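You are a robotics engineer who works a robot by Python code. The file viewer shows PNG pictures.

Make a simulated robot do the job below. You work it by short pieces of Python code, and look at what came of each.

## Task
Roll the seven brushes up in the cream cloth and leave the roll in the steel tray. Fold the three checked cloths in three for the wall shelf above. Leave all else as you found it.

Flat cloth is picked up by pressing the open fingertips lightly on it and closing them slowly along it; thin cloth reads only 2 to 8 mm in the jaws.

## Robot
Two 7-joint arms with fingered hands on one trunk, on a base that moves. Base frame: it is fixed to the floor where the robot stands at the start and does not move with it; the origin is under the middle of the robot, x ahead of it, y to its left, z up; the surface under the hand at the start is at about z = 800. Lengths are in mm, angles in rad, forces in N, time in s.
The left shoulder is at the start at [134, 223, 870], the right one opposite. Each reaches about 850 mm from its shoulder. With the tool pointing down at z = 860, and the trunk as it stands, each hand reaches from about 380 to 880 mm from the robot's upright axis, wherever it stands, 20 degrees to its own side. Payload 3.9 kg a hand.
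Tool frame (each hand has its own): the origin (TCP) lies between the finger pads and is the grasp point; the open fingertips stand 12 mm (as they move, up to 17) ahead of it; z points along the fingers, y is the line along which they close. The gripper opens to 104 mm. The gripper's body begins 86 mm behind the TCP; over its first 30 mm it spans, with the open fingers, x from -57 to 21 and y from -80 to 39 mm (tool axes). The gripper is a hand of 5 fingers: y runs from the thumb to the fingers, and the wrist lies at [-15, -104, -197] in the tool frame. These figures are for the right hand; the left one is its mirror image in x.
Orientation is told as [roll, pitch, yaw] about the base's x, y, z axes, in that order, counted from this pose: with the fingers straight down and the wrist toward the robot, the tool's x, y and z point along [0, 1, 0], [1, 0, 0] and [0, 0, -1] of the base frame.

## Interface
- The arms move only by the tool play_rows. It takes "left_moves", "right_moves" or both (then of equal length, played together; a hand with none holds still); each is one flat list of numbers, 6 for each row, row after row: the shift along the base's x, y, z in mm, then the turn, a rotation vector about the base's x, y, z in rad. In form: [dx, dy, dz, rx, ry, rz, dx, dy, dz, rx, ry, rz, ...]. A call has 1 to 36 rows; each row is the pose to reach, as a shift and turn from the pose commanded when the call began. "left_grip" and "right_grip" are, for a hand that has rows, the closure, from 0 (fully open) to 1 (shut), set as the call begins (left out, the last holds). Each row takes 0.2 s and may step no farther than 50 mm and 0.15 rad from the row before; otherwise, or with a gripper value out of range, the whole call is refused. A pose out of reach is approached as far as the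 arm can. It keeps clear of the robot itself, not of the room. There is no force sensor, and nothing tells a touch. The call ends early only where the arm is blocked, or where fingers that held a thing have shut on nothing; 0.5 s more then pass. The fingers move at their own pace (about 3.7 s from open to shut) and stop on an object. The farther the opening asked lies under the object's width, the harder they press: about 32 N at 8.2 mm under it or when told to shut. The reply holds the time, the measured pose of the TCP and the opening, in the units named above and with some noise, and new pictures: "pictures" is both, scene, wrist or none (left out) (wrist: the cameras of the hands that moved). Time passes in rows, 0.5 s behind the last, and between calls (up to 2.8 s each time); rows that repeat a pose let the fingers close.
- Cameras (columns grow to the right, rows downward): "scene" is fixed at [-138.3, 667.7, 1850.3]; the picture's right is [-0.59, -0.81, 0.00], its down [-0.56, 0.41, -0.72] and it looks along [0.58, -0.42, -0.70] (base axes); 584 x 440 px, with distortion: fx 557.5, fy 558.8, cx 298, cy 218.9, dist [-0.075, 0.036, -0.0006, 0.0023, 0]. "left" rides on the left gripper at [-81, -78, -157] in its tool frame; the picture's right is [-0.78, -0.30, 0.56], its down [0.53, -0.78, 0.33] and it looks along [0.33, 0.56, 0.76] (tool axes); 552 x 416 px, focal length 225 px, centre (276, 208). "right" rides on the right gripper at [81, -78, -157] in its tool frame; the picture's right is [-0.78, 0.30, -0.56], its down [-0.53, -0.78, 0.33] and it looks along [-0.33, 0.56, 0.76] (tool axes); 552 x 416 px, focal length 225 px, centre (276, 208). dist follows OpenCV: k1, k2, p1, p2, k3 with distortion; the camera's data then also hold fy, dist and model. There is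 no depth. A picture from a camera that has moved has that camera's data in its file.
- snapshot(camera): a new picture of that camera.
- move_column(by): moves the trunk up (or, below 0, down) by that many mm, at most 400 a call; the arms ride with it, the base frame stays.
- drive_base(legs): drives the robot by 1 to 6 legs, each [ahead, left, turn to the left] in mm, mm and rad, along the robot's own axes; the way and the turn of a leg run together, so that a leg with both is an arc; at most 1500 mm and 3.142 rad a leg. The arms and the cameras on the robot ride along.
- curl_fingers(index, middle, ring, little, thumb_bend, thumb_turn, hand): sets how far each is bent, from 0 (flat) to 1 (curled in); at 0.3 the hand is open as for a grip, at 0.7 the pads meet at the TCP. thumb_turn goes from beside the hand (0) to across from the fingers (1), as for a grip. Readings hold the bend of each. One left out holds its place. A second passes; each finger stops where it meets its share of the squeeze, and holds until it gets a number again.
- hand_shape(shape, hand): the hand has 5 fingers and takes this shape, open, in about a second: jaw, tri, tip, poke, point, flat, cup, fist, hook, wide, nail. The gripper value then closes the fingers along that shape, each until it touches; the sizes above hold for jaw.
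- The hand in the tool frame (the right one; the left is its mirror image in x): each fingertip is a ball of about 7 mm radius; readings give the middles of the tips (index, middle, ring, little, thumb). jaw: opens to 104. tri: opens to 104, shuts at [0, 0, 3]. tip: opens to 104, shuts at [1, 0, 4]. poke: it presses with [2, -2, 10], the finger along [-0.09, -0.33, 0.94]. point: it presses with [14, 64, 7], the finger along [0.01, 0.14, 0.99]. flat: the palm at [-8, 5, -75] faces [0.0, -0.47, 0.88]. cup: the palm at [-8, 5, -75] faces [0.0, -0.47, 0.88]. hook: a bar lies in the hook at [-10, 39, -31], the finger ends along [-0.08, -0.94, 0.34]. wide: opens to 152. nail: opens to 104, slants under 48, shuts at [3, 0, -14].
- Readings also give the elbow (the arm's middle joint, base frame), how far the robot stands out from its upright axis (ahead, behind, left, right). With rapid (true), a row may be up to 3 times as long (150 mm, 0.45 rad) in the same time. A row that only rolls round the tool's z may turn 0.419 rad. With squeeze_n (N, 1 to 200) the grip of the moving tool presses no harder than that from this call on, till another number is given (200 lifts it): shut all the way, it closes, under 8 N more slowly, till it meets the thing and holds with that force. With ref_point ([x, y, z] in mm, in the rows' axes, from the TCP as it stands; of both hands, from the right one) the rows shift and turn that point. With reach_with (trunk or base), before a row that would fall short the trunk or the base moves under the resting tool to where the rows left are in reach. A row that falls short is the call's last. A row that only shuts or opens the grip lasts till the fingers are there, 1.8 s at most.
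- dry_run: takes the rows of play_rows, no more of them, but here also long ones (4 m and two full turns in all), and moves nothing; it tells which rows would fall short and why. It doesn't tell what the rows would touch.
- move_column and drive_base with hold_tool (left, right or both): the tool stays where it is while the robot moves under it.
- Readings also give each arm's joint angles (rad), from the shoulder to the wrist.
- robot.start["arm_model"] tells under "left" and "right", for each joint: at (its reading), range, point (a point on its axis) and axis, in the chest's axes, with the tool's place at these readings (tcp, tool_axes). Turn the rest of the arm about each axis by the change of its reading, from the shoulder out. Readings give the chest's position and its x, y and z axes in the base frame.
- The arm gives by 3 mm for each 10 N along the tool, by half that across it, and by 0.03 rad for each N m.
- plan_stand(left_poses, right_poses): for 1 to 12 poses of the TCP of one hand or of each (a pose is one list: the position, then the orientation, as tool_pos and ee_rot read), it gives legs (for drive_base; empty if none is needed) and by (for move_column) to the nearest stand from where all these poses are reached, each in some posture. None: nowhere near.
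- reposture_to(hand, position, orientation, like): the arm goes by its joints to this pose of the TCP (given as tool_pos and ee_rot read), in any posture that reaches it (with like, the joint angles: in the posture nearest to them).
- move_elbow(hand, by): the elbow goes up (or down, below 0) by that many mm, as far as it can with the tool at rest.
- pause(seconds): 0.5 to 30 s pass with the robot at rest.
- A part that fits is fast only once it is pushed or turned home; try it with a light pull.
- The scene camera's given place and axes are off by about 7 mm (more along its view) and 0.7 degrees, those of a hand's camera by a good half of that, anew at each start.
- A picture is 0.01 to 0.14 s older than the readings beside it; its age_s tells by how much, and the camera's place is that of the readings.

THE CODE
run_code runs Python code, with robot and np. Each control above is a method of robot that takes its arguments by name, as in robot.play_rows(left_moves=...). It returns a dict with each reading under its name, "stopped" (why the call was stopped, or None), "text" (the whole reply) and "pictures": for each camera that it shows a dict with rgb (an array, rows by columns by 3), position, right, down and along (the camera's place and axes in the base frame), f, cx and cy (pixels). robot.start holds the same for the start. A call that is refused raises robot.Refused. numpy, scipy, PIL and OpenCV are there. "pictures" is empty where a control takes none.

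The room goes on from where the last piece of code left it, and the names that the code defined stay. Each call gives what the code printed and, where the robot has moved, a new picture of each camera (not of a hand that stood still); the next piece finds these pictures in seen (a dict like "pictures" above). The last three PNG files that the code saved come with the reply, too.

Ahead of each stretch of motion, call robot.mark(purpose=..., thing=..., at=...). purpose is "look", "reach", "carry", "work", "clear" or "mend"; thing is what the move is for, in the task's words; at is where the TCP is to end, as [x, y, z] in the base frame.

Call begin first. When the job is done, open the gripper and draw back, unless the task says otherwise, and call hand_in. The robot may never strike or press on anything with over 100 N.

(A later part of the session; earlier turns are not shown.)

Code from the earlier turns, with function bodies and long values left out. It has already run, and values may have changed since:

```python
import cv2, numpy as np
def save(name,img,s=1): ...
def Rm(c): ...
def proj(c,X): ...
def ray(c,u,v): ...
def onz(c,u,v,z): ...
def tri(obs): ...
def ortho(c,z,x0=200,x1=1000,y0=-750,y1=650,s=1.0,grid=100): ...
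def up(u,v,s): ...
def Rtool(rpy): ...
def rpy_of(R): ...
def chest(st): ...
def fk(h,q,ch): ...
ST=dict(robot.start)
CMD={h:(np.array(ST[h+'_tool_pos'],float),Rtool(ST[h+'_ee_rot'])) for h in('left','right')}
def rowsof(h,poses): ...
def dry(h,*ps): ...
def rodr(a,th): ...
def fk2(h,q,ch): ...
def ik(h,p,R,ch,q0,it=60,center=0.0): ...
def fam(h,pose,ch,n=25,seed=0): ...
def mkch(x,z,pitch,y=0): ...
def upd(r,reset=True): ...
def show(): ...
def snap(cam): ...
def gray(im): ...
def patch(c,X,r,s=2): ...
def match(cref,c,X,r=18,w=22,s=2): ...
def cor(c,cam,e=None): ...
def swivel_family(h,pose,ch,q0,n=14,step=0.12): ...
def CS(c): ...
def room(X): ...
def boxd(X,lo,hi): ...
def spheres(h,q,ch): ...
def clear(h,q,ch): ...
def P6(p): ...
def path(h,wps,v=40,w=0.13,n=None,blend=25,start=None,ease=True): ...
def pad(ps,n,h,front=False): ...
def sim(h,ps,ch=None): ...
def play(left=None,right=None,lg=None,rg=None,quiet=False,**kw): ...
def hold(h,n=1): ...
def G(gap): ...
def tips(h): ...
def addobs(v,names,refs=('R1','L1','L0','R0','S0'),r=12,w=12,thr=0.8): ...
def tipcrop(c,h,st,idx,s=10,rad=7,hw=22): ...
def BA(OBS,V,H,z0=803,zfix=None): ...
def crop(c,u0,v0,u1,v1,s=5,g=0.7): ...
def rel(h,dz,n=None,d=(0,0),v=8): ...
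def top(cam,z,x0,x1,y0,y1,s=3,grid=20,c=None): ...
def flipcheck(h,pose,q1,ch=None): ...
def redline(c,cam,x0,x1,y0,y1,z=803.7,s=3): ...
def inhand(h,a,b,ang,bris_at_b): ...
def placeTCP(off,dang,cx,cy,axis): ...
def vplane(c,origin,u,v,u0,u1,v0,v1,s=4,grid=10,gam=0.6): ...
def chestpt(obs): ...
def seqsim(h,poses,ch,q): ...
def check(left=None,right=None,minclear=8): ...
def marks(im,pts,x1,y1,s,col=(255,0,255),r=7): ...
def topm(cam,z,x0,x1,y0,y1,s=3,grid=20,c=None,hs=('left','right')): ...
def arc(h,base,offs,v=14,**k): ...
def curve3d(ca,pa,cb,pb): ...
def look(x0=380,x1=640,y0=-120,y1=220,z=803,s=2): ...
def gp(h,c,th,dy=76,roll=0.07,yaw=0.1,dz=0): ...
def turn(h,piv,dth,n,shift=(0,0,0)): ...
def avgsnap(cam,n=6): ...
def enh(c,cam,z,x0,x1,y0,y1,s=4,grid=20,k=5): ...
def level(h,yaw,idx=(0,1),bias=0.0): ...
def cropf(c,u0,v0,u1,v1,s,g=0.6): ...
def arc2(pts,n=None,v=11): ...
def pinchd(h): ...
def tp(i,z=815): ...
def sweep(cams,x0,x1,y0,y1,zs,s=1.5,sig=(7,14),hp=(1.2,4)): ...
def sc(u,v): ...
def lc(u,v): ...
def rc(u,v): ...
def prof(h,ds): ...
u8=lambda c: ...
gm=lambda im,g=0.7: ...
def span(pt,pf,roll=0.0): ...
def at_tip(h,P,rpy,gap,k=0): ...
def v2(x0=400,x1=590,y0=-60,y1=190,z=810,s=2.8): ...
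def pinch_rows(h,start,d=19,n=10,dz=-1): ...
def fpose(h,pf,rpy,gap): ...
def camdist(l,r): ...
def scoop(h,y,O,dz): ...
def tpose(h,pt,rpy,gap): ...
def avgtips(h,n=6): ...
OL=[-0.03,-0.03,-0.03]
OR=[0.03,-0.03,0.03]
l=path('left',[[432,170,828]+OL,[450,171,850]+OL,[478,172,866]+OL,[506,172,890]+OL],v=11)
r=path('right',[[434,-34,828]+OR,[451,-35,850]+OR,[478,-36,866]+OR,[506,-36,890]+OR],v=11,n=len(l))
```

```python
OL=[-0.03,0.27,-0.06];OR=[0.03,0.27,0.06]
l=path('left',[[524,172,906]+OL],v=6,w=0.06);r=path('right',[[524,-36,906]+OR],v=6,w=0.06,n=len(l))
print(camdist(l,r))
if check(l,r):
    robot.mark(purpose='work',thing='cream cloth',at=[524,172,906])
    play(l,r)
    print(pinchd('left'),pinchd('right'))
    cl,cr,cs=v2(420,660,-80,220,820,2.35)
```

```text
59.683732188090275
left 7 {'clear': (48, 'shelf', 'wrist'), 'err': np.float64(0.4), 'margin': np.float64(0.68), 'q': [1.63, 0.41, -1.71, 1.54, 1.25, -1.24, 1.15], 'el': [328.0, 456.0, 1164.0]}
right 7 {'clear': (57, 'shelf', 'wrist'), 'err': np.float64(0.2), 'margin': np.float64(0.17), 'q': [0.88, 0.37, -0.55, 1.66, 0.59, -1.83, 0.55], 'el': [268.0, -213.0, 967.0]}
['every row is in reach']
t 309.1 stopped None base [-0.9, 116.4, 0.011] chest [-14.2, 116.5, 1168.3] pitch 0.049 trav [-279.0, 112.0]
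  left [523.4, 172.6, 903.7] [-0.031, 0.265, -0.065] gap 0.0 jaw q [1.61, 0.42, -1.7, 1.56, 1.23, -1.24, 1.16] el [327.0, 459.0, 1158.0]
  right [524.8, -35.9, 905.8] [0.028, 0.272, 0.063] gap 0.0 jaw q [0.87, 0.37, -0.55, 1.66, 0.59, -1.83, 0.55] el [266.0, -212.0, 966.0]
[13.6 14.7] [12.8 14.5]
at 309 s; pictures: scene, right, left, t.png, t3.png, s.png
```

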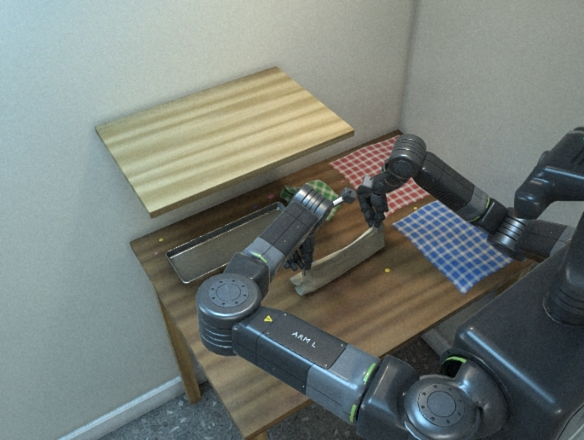

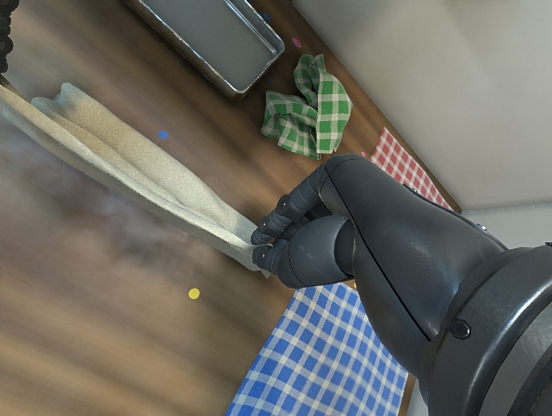

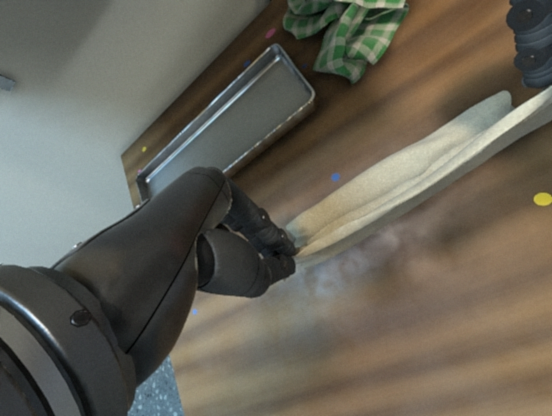

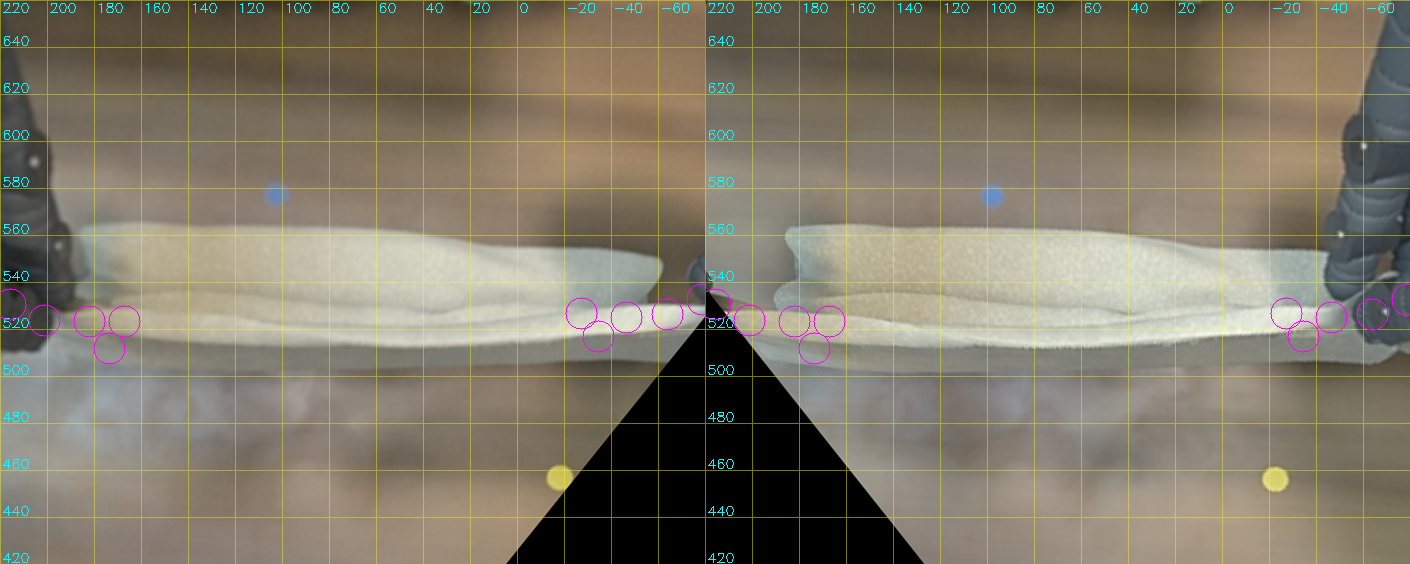

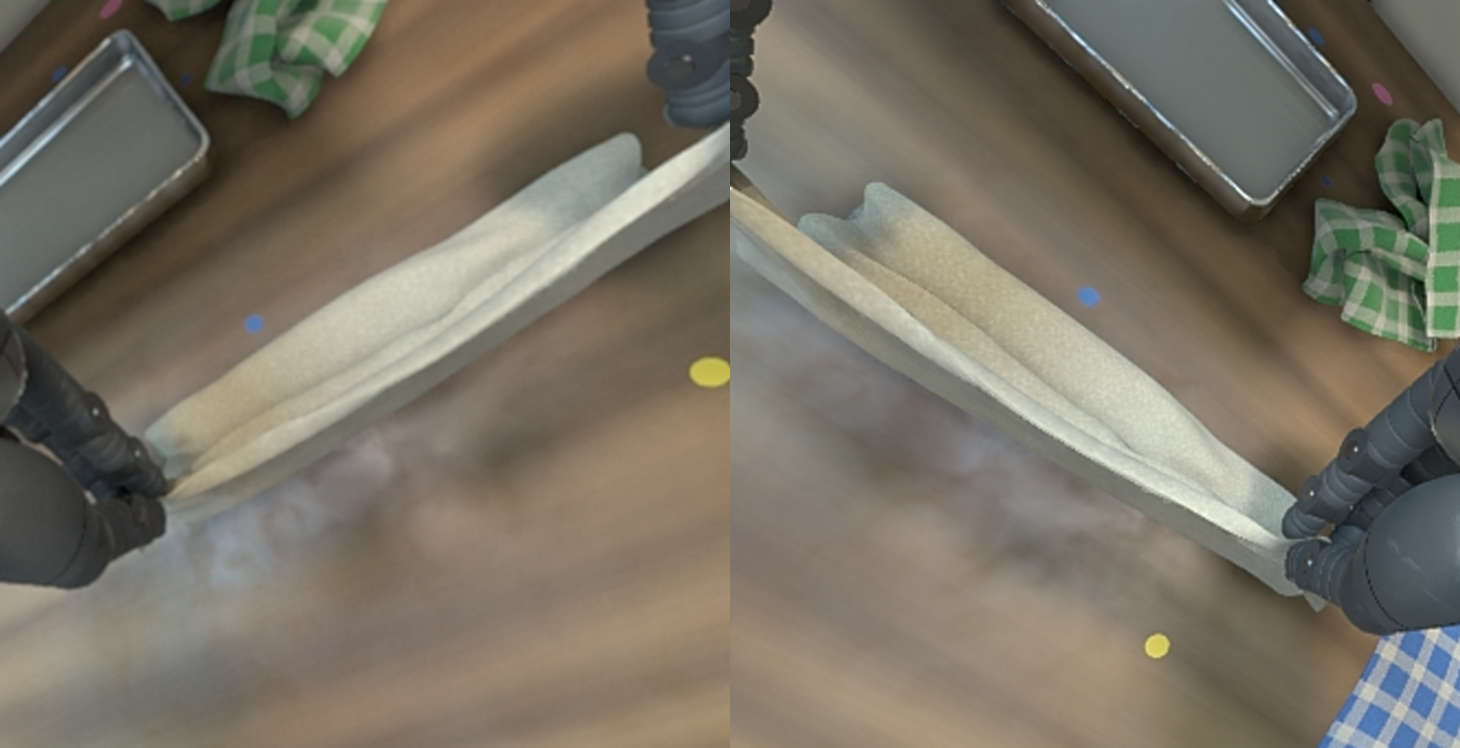

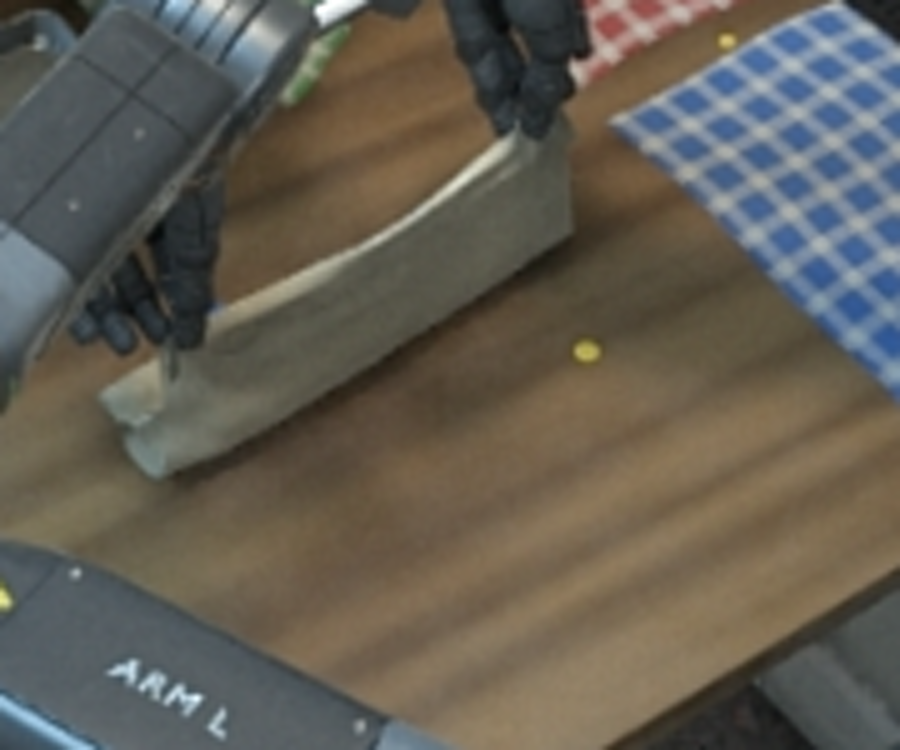

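```python
cs=avgsnap('scene',24);cr=avgsnap('right',10);cl=avgsnap('left',10)
a=vplane(cor(cs,'scene'),[0,188,0],[1,0,0],[0,0,1],480,590,790,915,6,10,0.7)
b=vplane(cor(cr,'right'),[0,188,0],[1,0,0],[0,0,1],480,590,790,915,6,10,0.7)
save('t.png',np.hstack([a,b]))
save('t3.png',np.hstack([cropf(cr,0,60,140,200,5,1.0),cropf(cl,412,60,552,200,5,1.0)]))
```

```text
code34:6: RuntimeWarning: invalid value encountered in power
  im=(255*(im/255.)**gam).astype(np.uint8);ov=im.copy()
code34:6: RuntimeWarning: invalid value encountered in cast
  im=(255*(im/255.)**gam).astype(np.uint8);ov=im.copy()
at 309 s; pictures: t.png, t3.png
```

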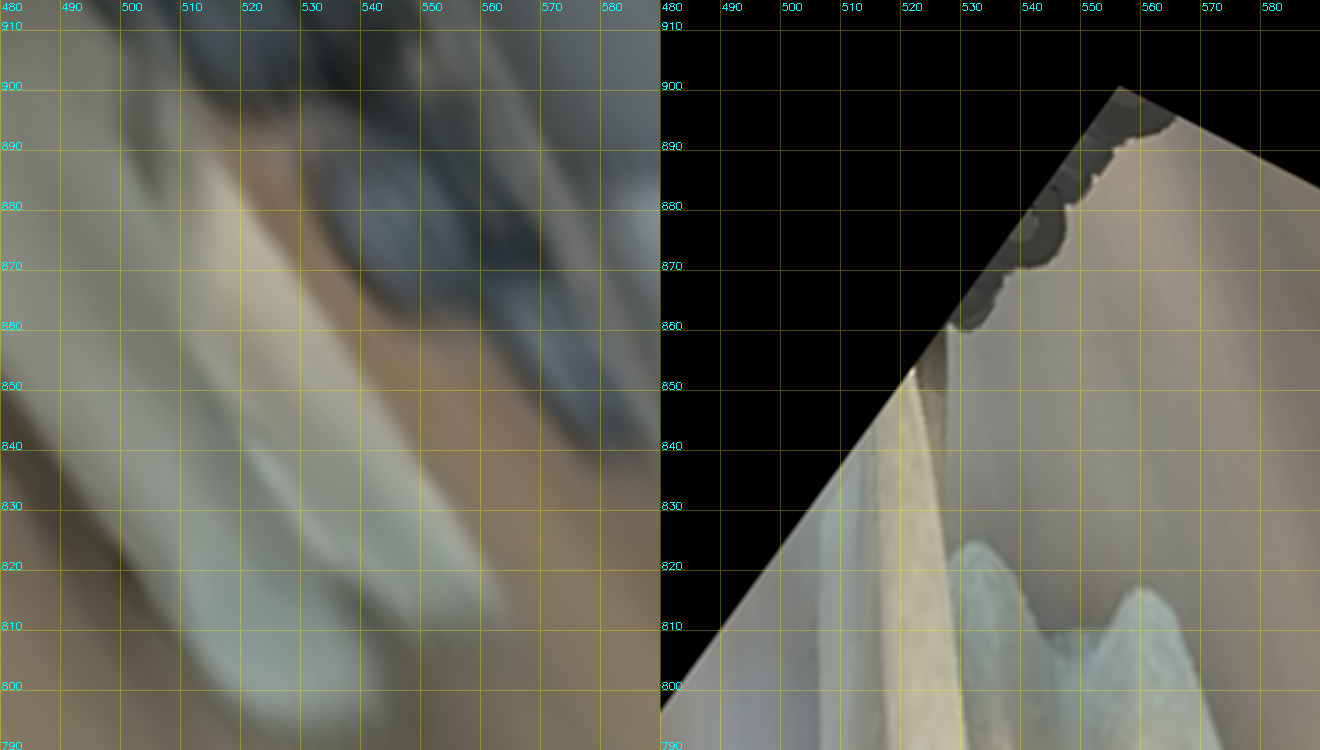

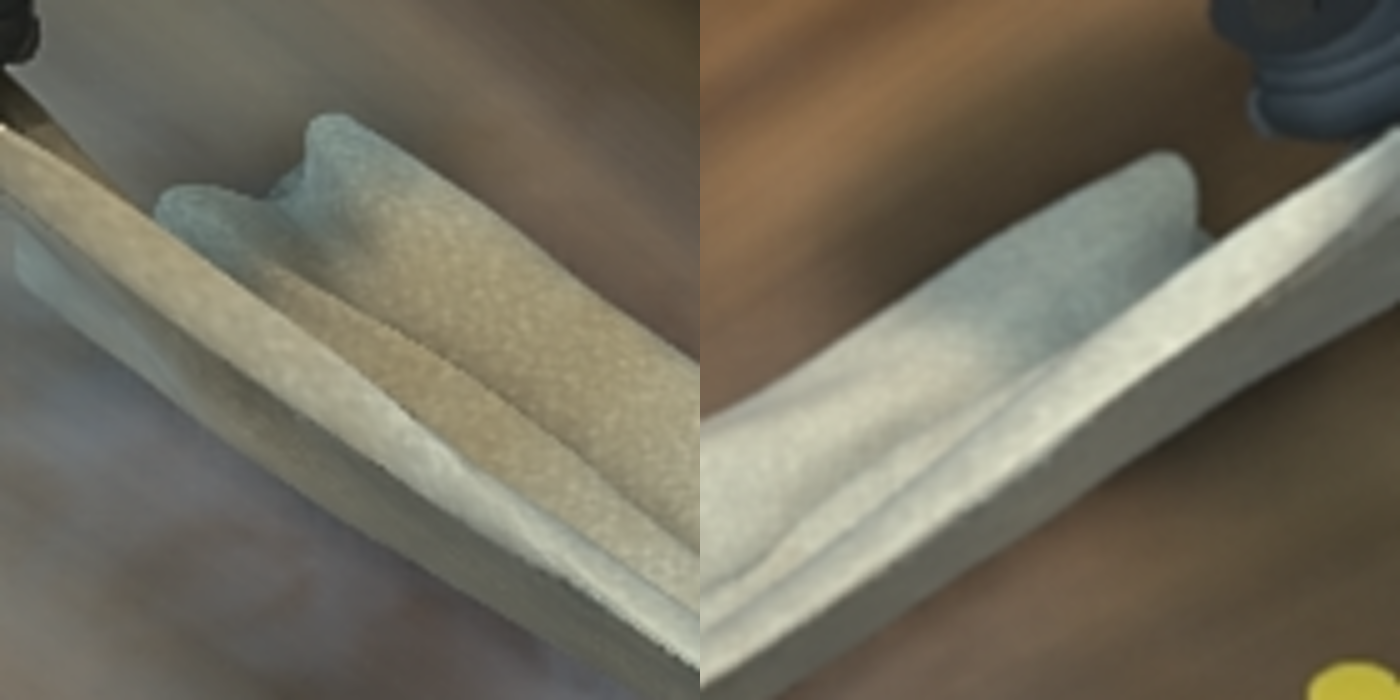

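```python
OL=[-0.03,0.17,-0.06];OR=[0.03,0.17,0.06]
l=path('left',[[554,172,930]+OL],v=7,w=0.06);r=path('right',[[552,-36,930]+OR],v=7,w=0.06,n=len(l))
if check(l,r):
    robot.mark(purpose='work',thing='cream cloth',at=[554,172,930])
    play(l,r)
    print(pinchd('left'),pinchd('right'))
    cl,cr,cs=v2(440,680,-80,220,820,2.35)
```

```text
left 7 {'clear': (38, 'shelf', 'wrist'), 'err': np.float64(0.2), 'margin': np.float64(0.76), 'q': [1.65, 0.41, -1.68, 1.51, 1.19, -1.22, 1.14], 'el': [329.0, 455.0, 1171.0]}
right 7 {'clear': (50, 'shelf', 'wrist'), 'err': np.float64(0.1), 'margin': np.float64(0.18), 'q': [0.92, 0.36, -0.55, 1.64, 0.56, -1.77, 0.53], 'el': [278.0, -211.0, 978.0]}
['every row is in reach']
t 311.1 stopped None base [-0.9, 116.4, 0.011] chest [-13.9, 116.4, 1167.5] pitch 0.05 trav [-279.0, 112.0]
  left [553.3, 172.9, 927.5] [-0.031, 0.169, -0.063] gap 0.0 jaw q [1.66, 0.41, -1.7, 1.52, 1.19, -1.2, 1.15] el [328.0, 457.0, 1171.0]
  right [552.9, -36.5, 929.8] [0.03, 0.169, 0.063] gap 0.0 jaw q [0.92, 0.37, -0.55, 1.64, 0.56, -1.76, 0.53] el [275.0, -211.0, 976.0]
[13.6 14.7] [12.8 14.5]
at 311 s; pictures: scene, right, left, t.png, t3.png, s.png
```

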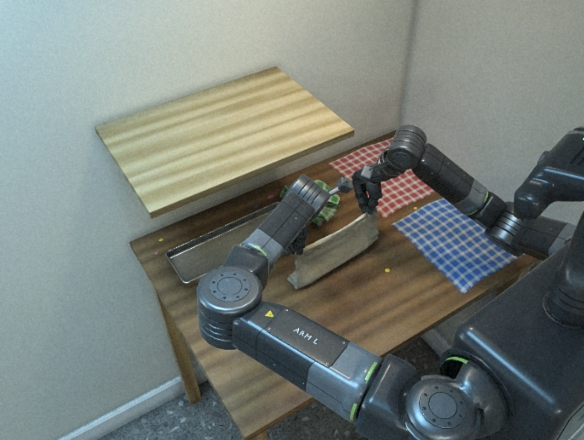

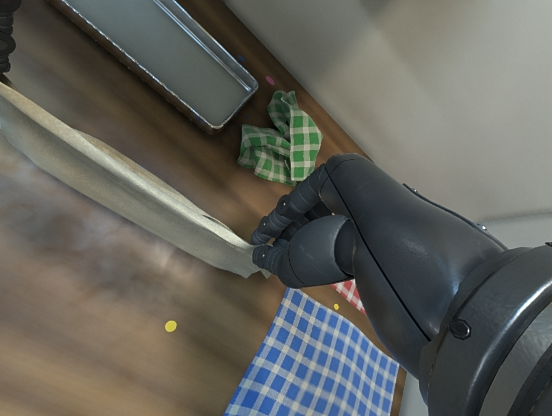

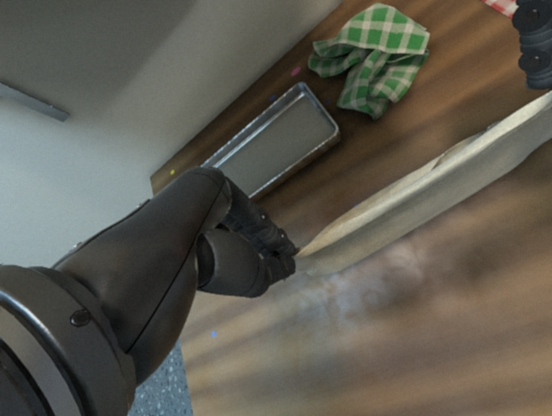

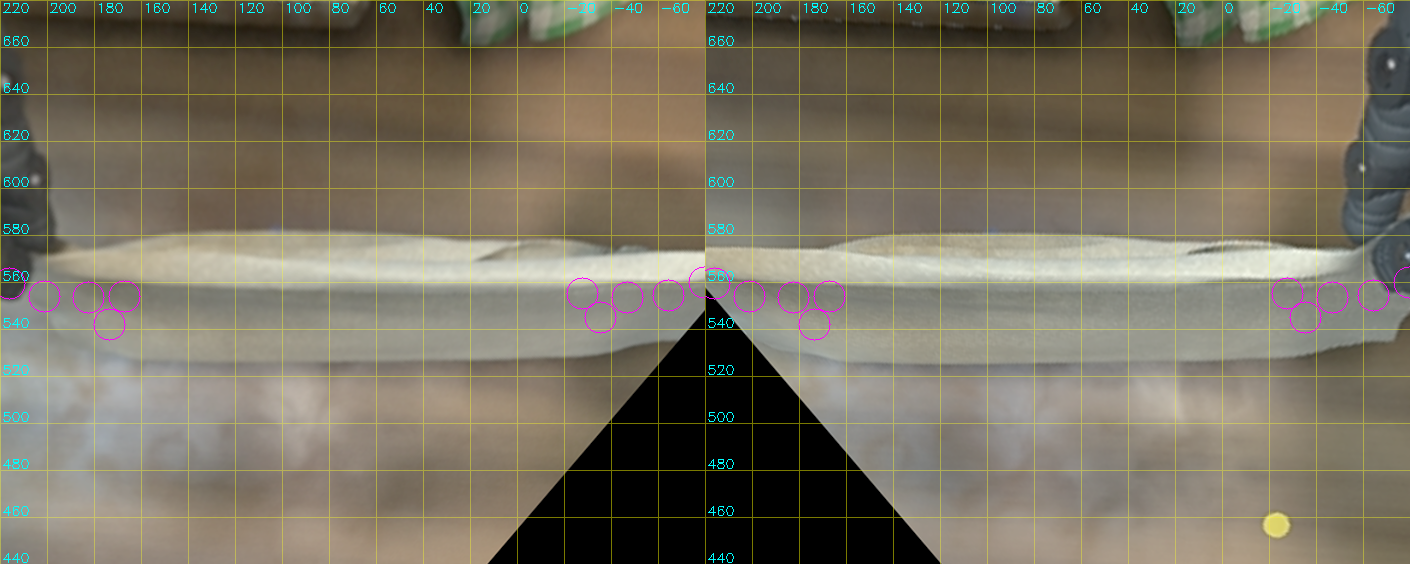

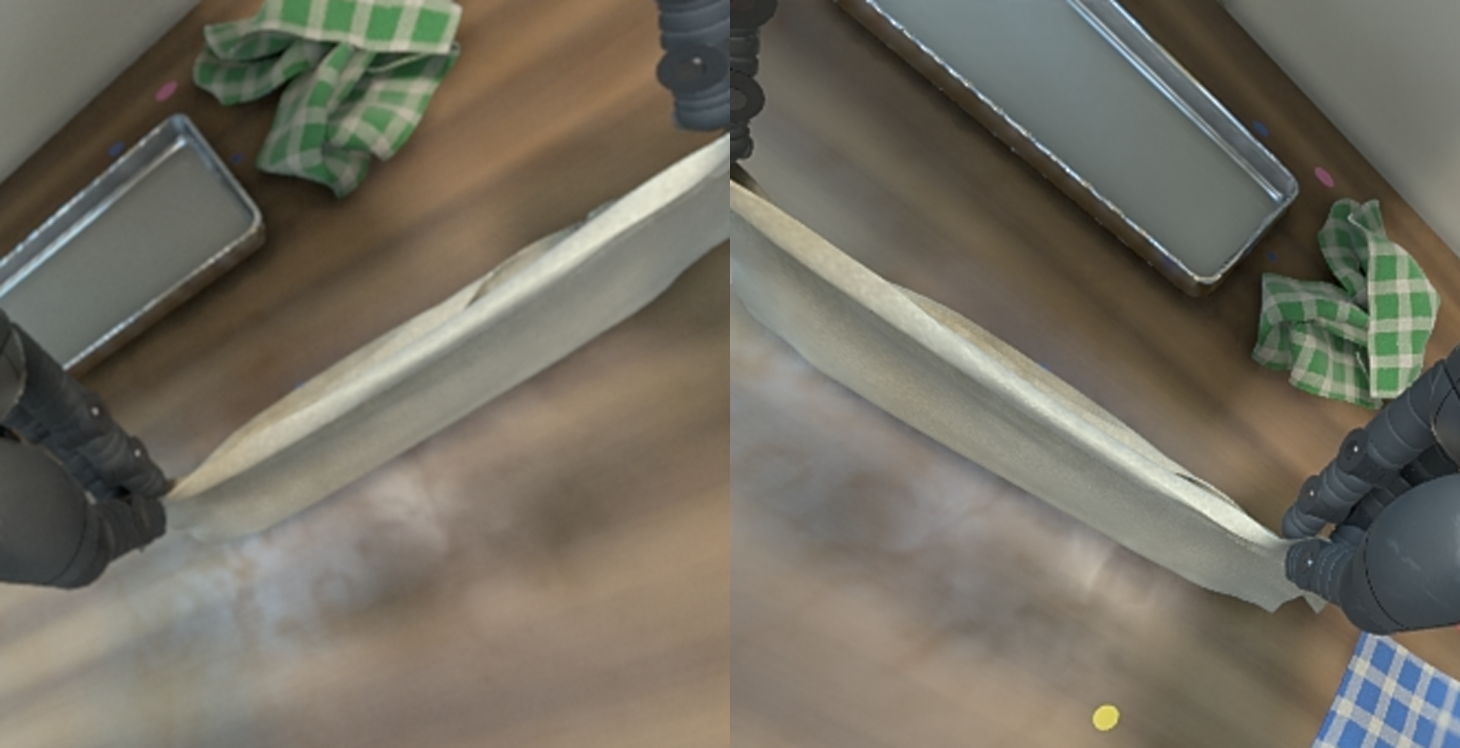

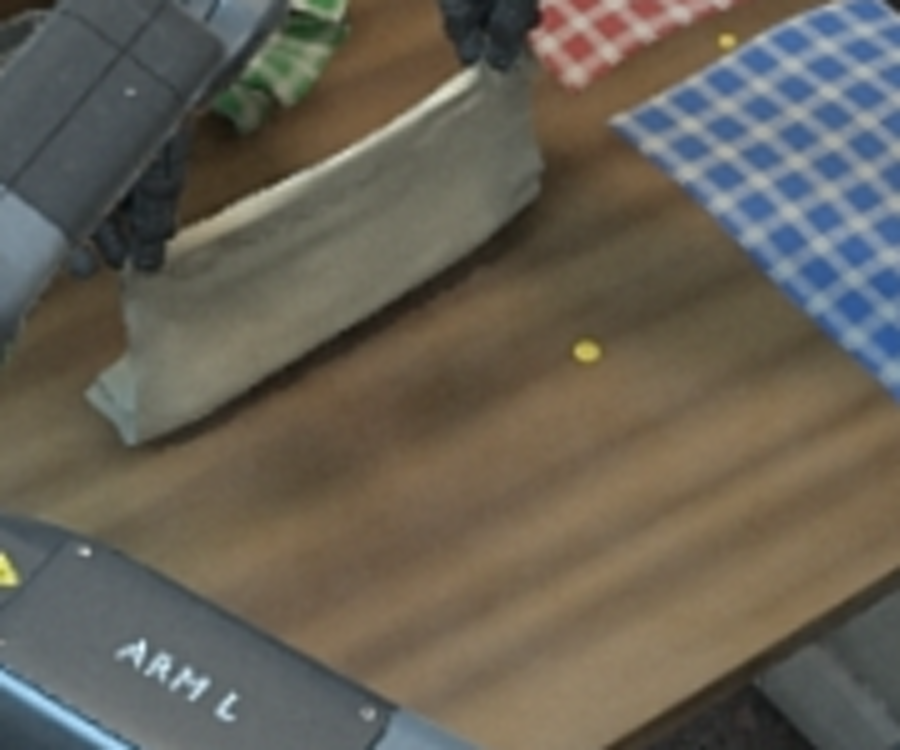

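```python
cs=avgsnap('scene',16);cr=avgsnap('right',12);cl=avgsnap('left',12)
save('t.png',np.vstack([gm(top('left',825,540,600,-80,210,4.8,0,c=u8(cl)),0.9),gm(top('right',825,540,600,-80,210,4.8,0,c=u8(cr)),0.9)]))
save('t3.png',np.hstack([cropf(cl,410,100,510,200,7,0.8),cropf(cr,160,170,260,270,7,0.8)]))
save('s.png',cropf(cs,275,240,325,300,14,0.8))
```

```text
at 311 s; pictures: t.png, t3.png, s.png
```

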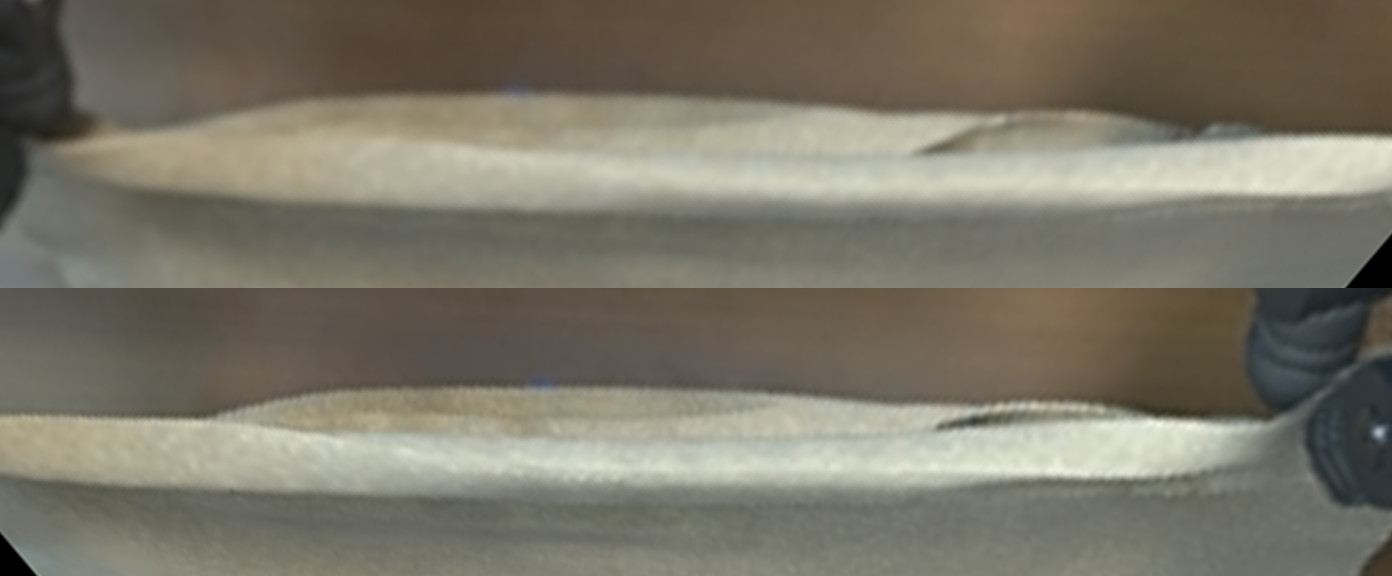

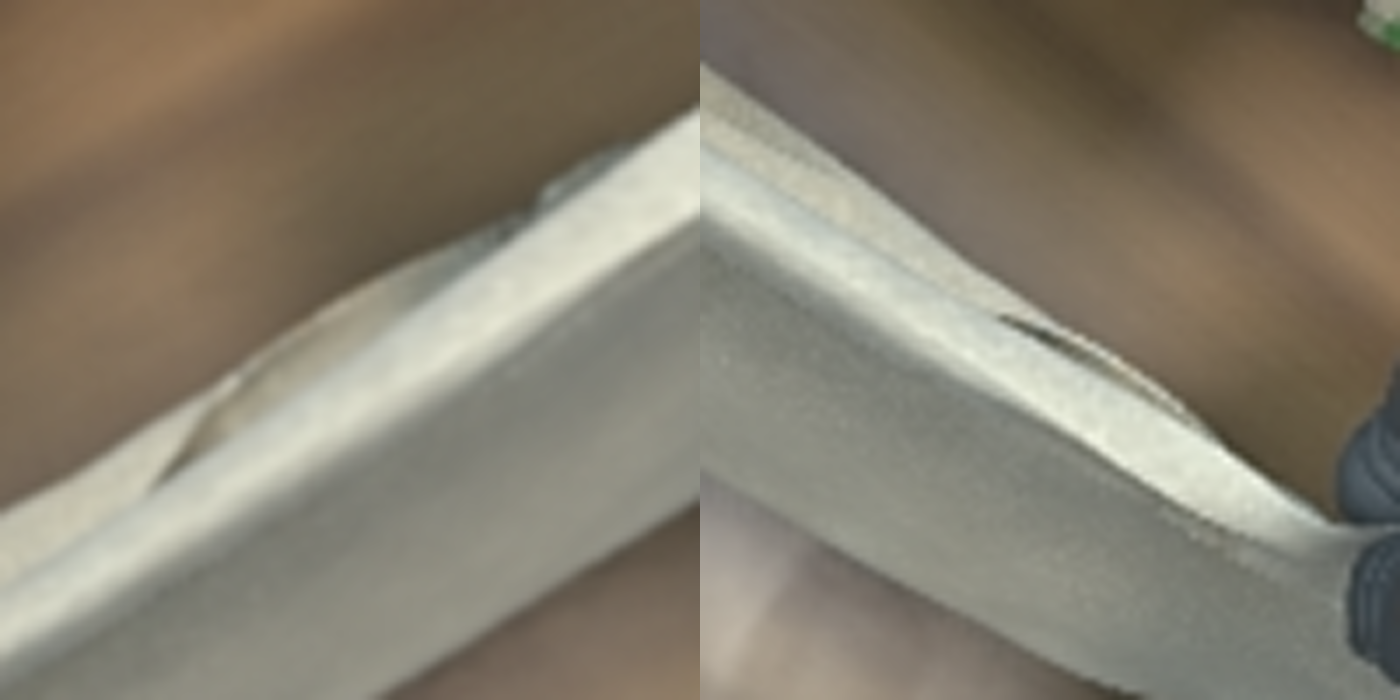

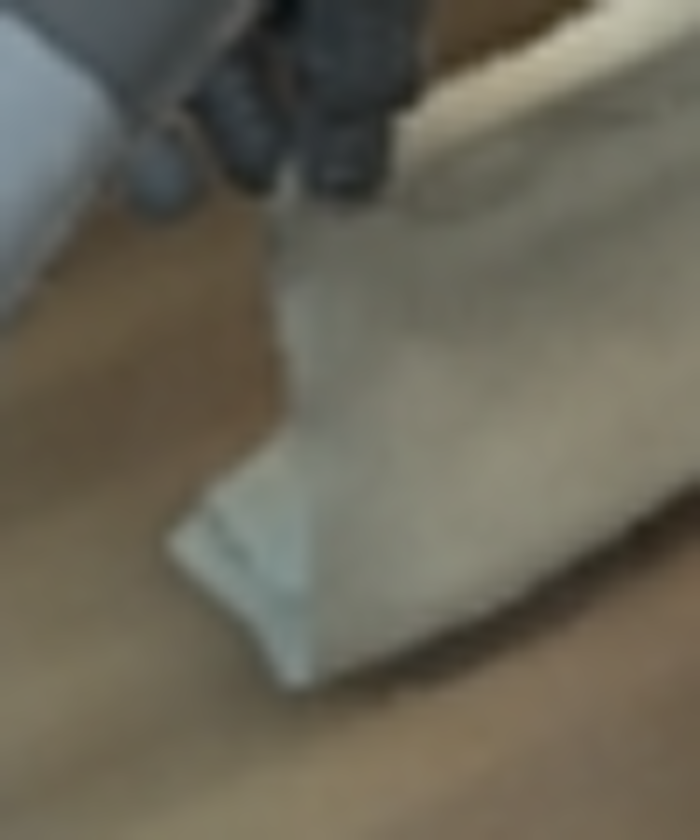

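```python
def wrap(y,O0,sg):
    w=[]
    for a,p in[(68,0.12),(52,0.05),(36,0.0),(20,-0.04),(5,-0.08)]:
        w.append([533+94*np.cos(np.radians(a)),y,834+94*np.sin(np.radians(a)),0.03*sg,p,0.05*sg])
    w.append([624,y,827,0.03*sg,-0.1,0.05*sg]);w.append([620,y,818,0.03*sg,-0.1,0.05*sg]);return w
l=path('left',wrap(172,OL,-1),v=12);r=path('right',wrap(-36,OR,1),v=12,n=len(l))
if check(l,r):
    robot.mark(purpose='work',thing='cream cloth',at=[620,172,818])
    play(l,r)
    print(pinchd('left'),pinchd('right'))
    cl,cr,cs=v2(460,700,-80,220,820,2.35)
```

```text
left 15 {'clear': (32, 'shelf', 'wrist'), 'err': np.float64(0.4), 'margin': np.float64(0.73), 'q': [1.44, 0.34, -1.81, 1.33, 0.71, -0.91, 1.36], 'el': [331.0, 432.0, 1102.0]}
right 15 {'clear': (45, 'shelf', 'wrist'), 'err': np.float64(0.4), 'margin': np.float64(0.26), 'q': [0.74, 0.35, -0.61, 1.45, 0.32, -1.19, 0.53], 'el': [240.0, -207.0, 932.0]}
['every row is in reach']
t 315.0 stopped None base [-0.9, 116.4, 0.011] chest [-14.2, 116.3, 1168.1] pitch 0.049 trav [-279.0, 112.0]
  left [619.9, 172.9, 815.8] [-0.033, -0.101, -0.052] gap 0.0 jaw q [1.43, 0.34, -1.81, 1.33, 0.69, -0.9, 1.37] el [329.0, 433.0, 1100.0]
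  right [619.9, -36.1, 817.6] [0.028, -0.098, 0.05] gap 0.0 jaw q [0.74, 0.36, -0.62, 1.45, 0.32, -1.18, 0.53] el [238.0, -207.0, 934.0]
[13.6 14.7] [12.8 14.5]
at 315 s; pictures: scene, right, left, t.png, t3.png, s.png
```

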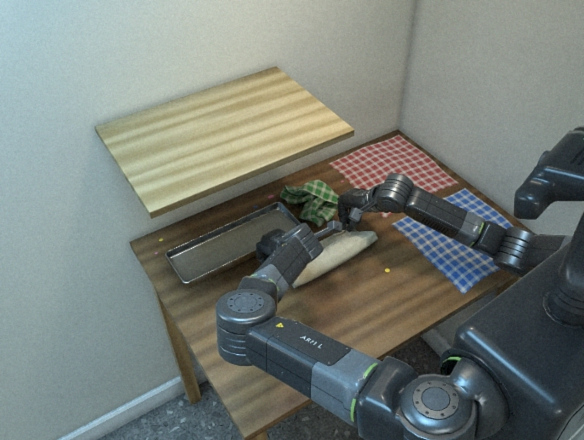

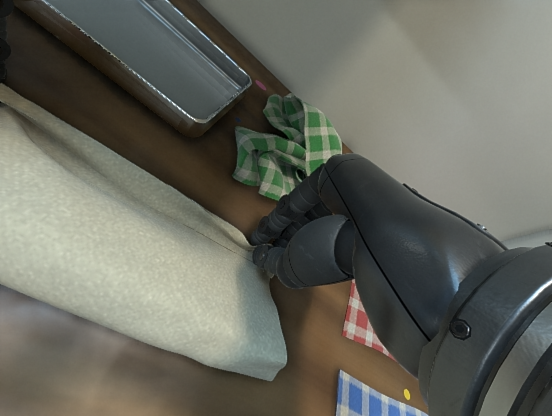

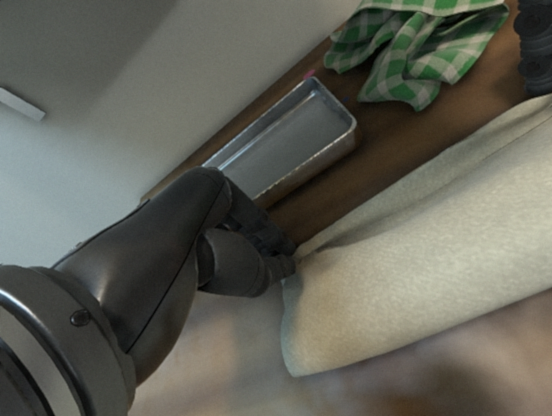

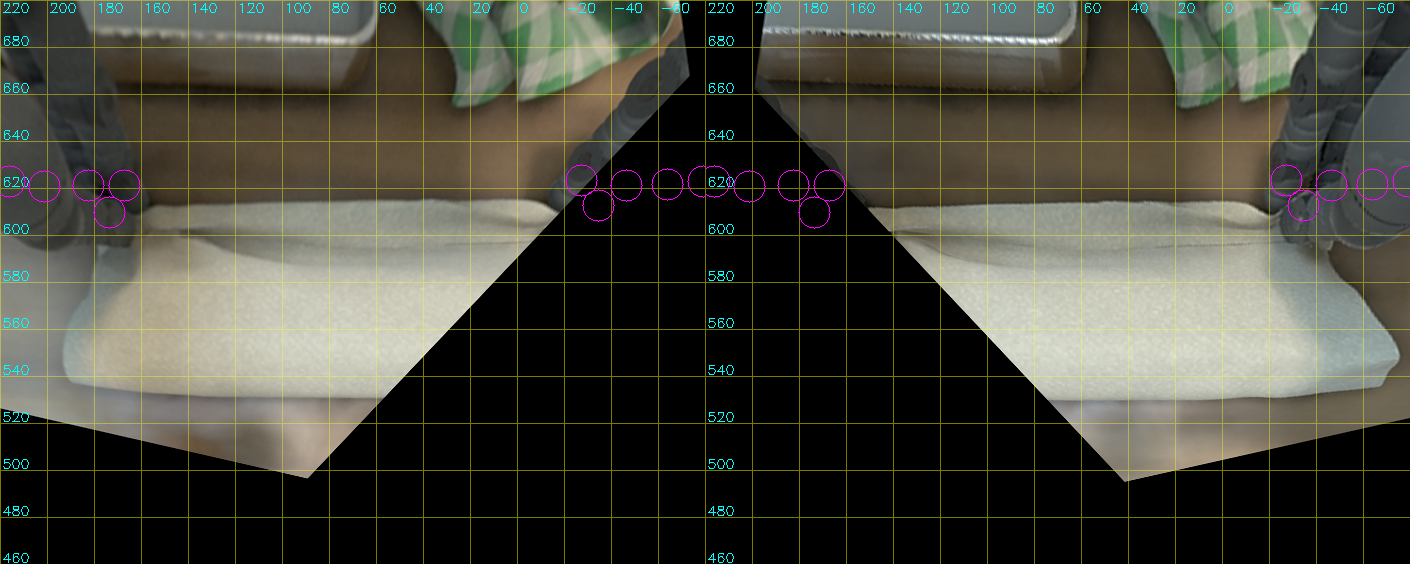

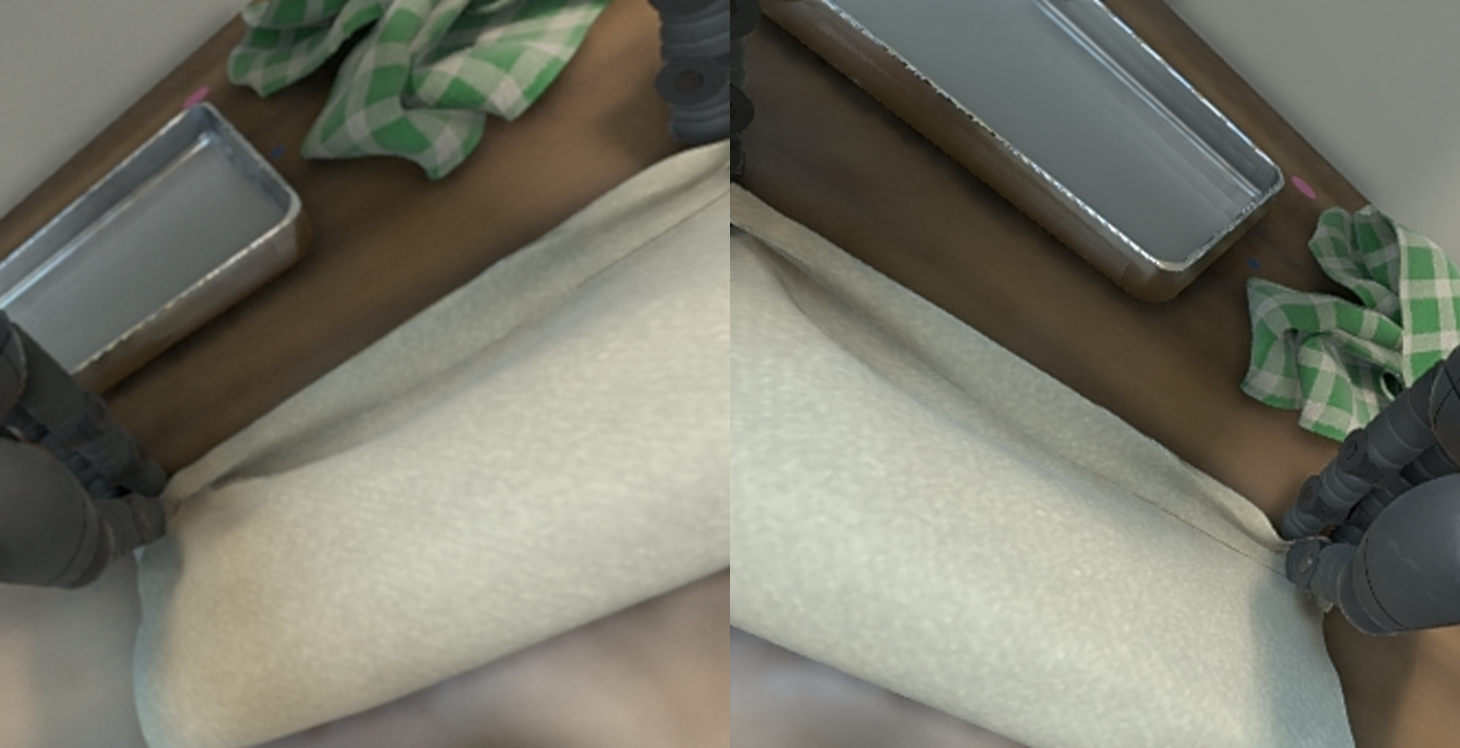

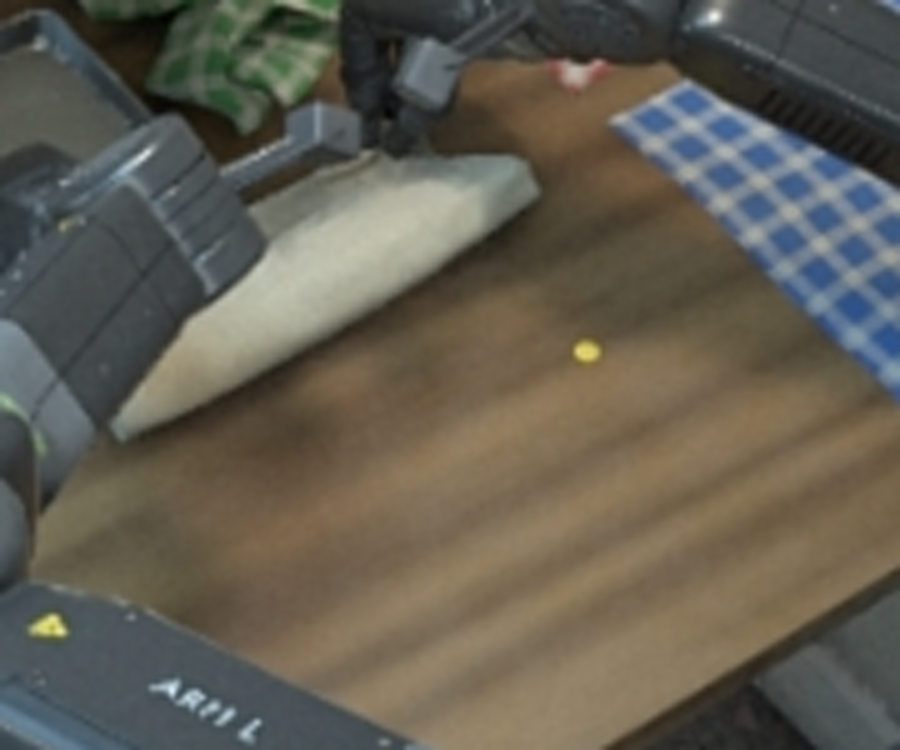

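```python
import inspect
show()
```

```text
t 315.0 stopped None base [-0.9, 116.4, 0.011] chest [-14.2, 116.3, 1168.1] pitch 0.049 trav [-279.0, 112.0]
  left [619.9, 172.9, 815.8] [-0.033, -0.101, -0.052] gap 0.0 jaw q [1.43, 0.34, -1.81, 1.33, 0.69, -0.9, 1.37] el [329.0, 433.0, 1100.0]
  right [619.9, -36.1, 817.6] [0.028, -0.098, 0.05] gap 0.0 jaw q [0.74, 0.36, -0.62, 1.45, 0.32, -1.18, 0.53] el [238.0, -207.0, 934.0]
at 315 s; pictures: none, as the robot has not moved
```

```python
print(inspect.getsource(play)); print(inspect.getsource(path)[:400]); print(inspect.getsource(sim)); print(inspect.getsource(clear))
cl,cr,cs=v2(490,720,-110,240,812,2.2)
print(tips('left').round(1),tips('right').round(1))
```

```text
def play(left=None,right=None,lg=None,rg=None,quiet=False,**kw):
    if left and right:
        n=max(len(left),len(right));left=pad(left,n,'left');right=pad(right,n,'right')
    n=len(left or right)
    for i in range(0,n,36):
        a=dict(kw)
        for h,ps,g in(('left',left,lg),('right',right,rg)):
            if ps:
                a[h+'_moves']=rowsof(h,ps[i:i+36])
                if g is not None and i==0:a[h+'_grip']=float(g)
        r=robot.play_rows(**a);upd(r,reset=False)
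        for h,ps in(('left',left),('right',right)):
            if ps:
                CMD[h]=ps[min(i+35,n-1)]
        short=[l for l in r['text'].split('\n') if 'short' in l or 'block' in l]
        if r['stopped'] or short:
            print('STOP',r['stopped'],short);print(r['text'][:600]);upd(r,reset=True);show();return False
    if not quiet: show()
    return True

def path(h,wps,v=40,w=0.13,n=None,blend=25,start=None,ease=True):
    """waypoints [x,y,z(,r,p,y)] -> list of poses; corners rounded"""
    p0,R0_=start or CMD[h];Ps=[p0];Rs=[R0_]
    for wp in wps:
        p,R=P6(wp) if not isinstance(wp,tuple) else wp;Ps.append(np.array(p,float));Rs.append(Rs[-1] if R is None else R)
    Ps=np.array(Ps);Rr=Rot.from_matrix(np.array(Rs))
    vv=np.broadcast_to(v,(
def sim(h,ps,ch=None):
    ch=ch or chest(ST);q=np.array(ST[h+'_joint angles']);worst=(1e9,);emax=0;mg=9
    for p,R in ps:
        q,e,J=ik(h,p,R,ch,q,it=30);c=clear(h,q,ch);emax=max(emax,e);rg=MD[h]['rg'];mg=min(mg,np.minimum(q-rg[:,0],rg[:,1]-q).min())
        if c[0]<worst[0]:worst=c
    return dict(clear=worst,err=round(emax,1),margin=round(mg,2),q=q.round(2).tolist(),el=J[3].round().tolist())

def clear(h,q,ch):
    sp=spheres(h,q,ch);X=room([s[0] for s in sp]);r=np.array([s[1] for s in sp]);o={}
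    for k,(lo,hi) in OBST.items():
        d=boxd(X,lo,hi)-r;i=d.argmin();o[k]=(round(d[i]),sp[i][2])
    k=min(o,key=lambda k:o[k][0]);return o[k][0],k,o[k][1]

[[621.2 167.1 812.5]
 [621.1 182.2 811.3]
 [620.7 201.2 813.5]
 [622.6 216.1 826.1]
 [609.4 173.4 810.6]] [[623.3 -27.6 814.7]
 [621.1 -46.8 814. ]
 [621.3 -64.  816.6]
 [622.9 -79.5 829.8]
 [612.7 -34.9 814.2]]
at 315 s; pictures: t.png, t3.png, s.png
```

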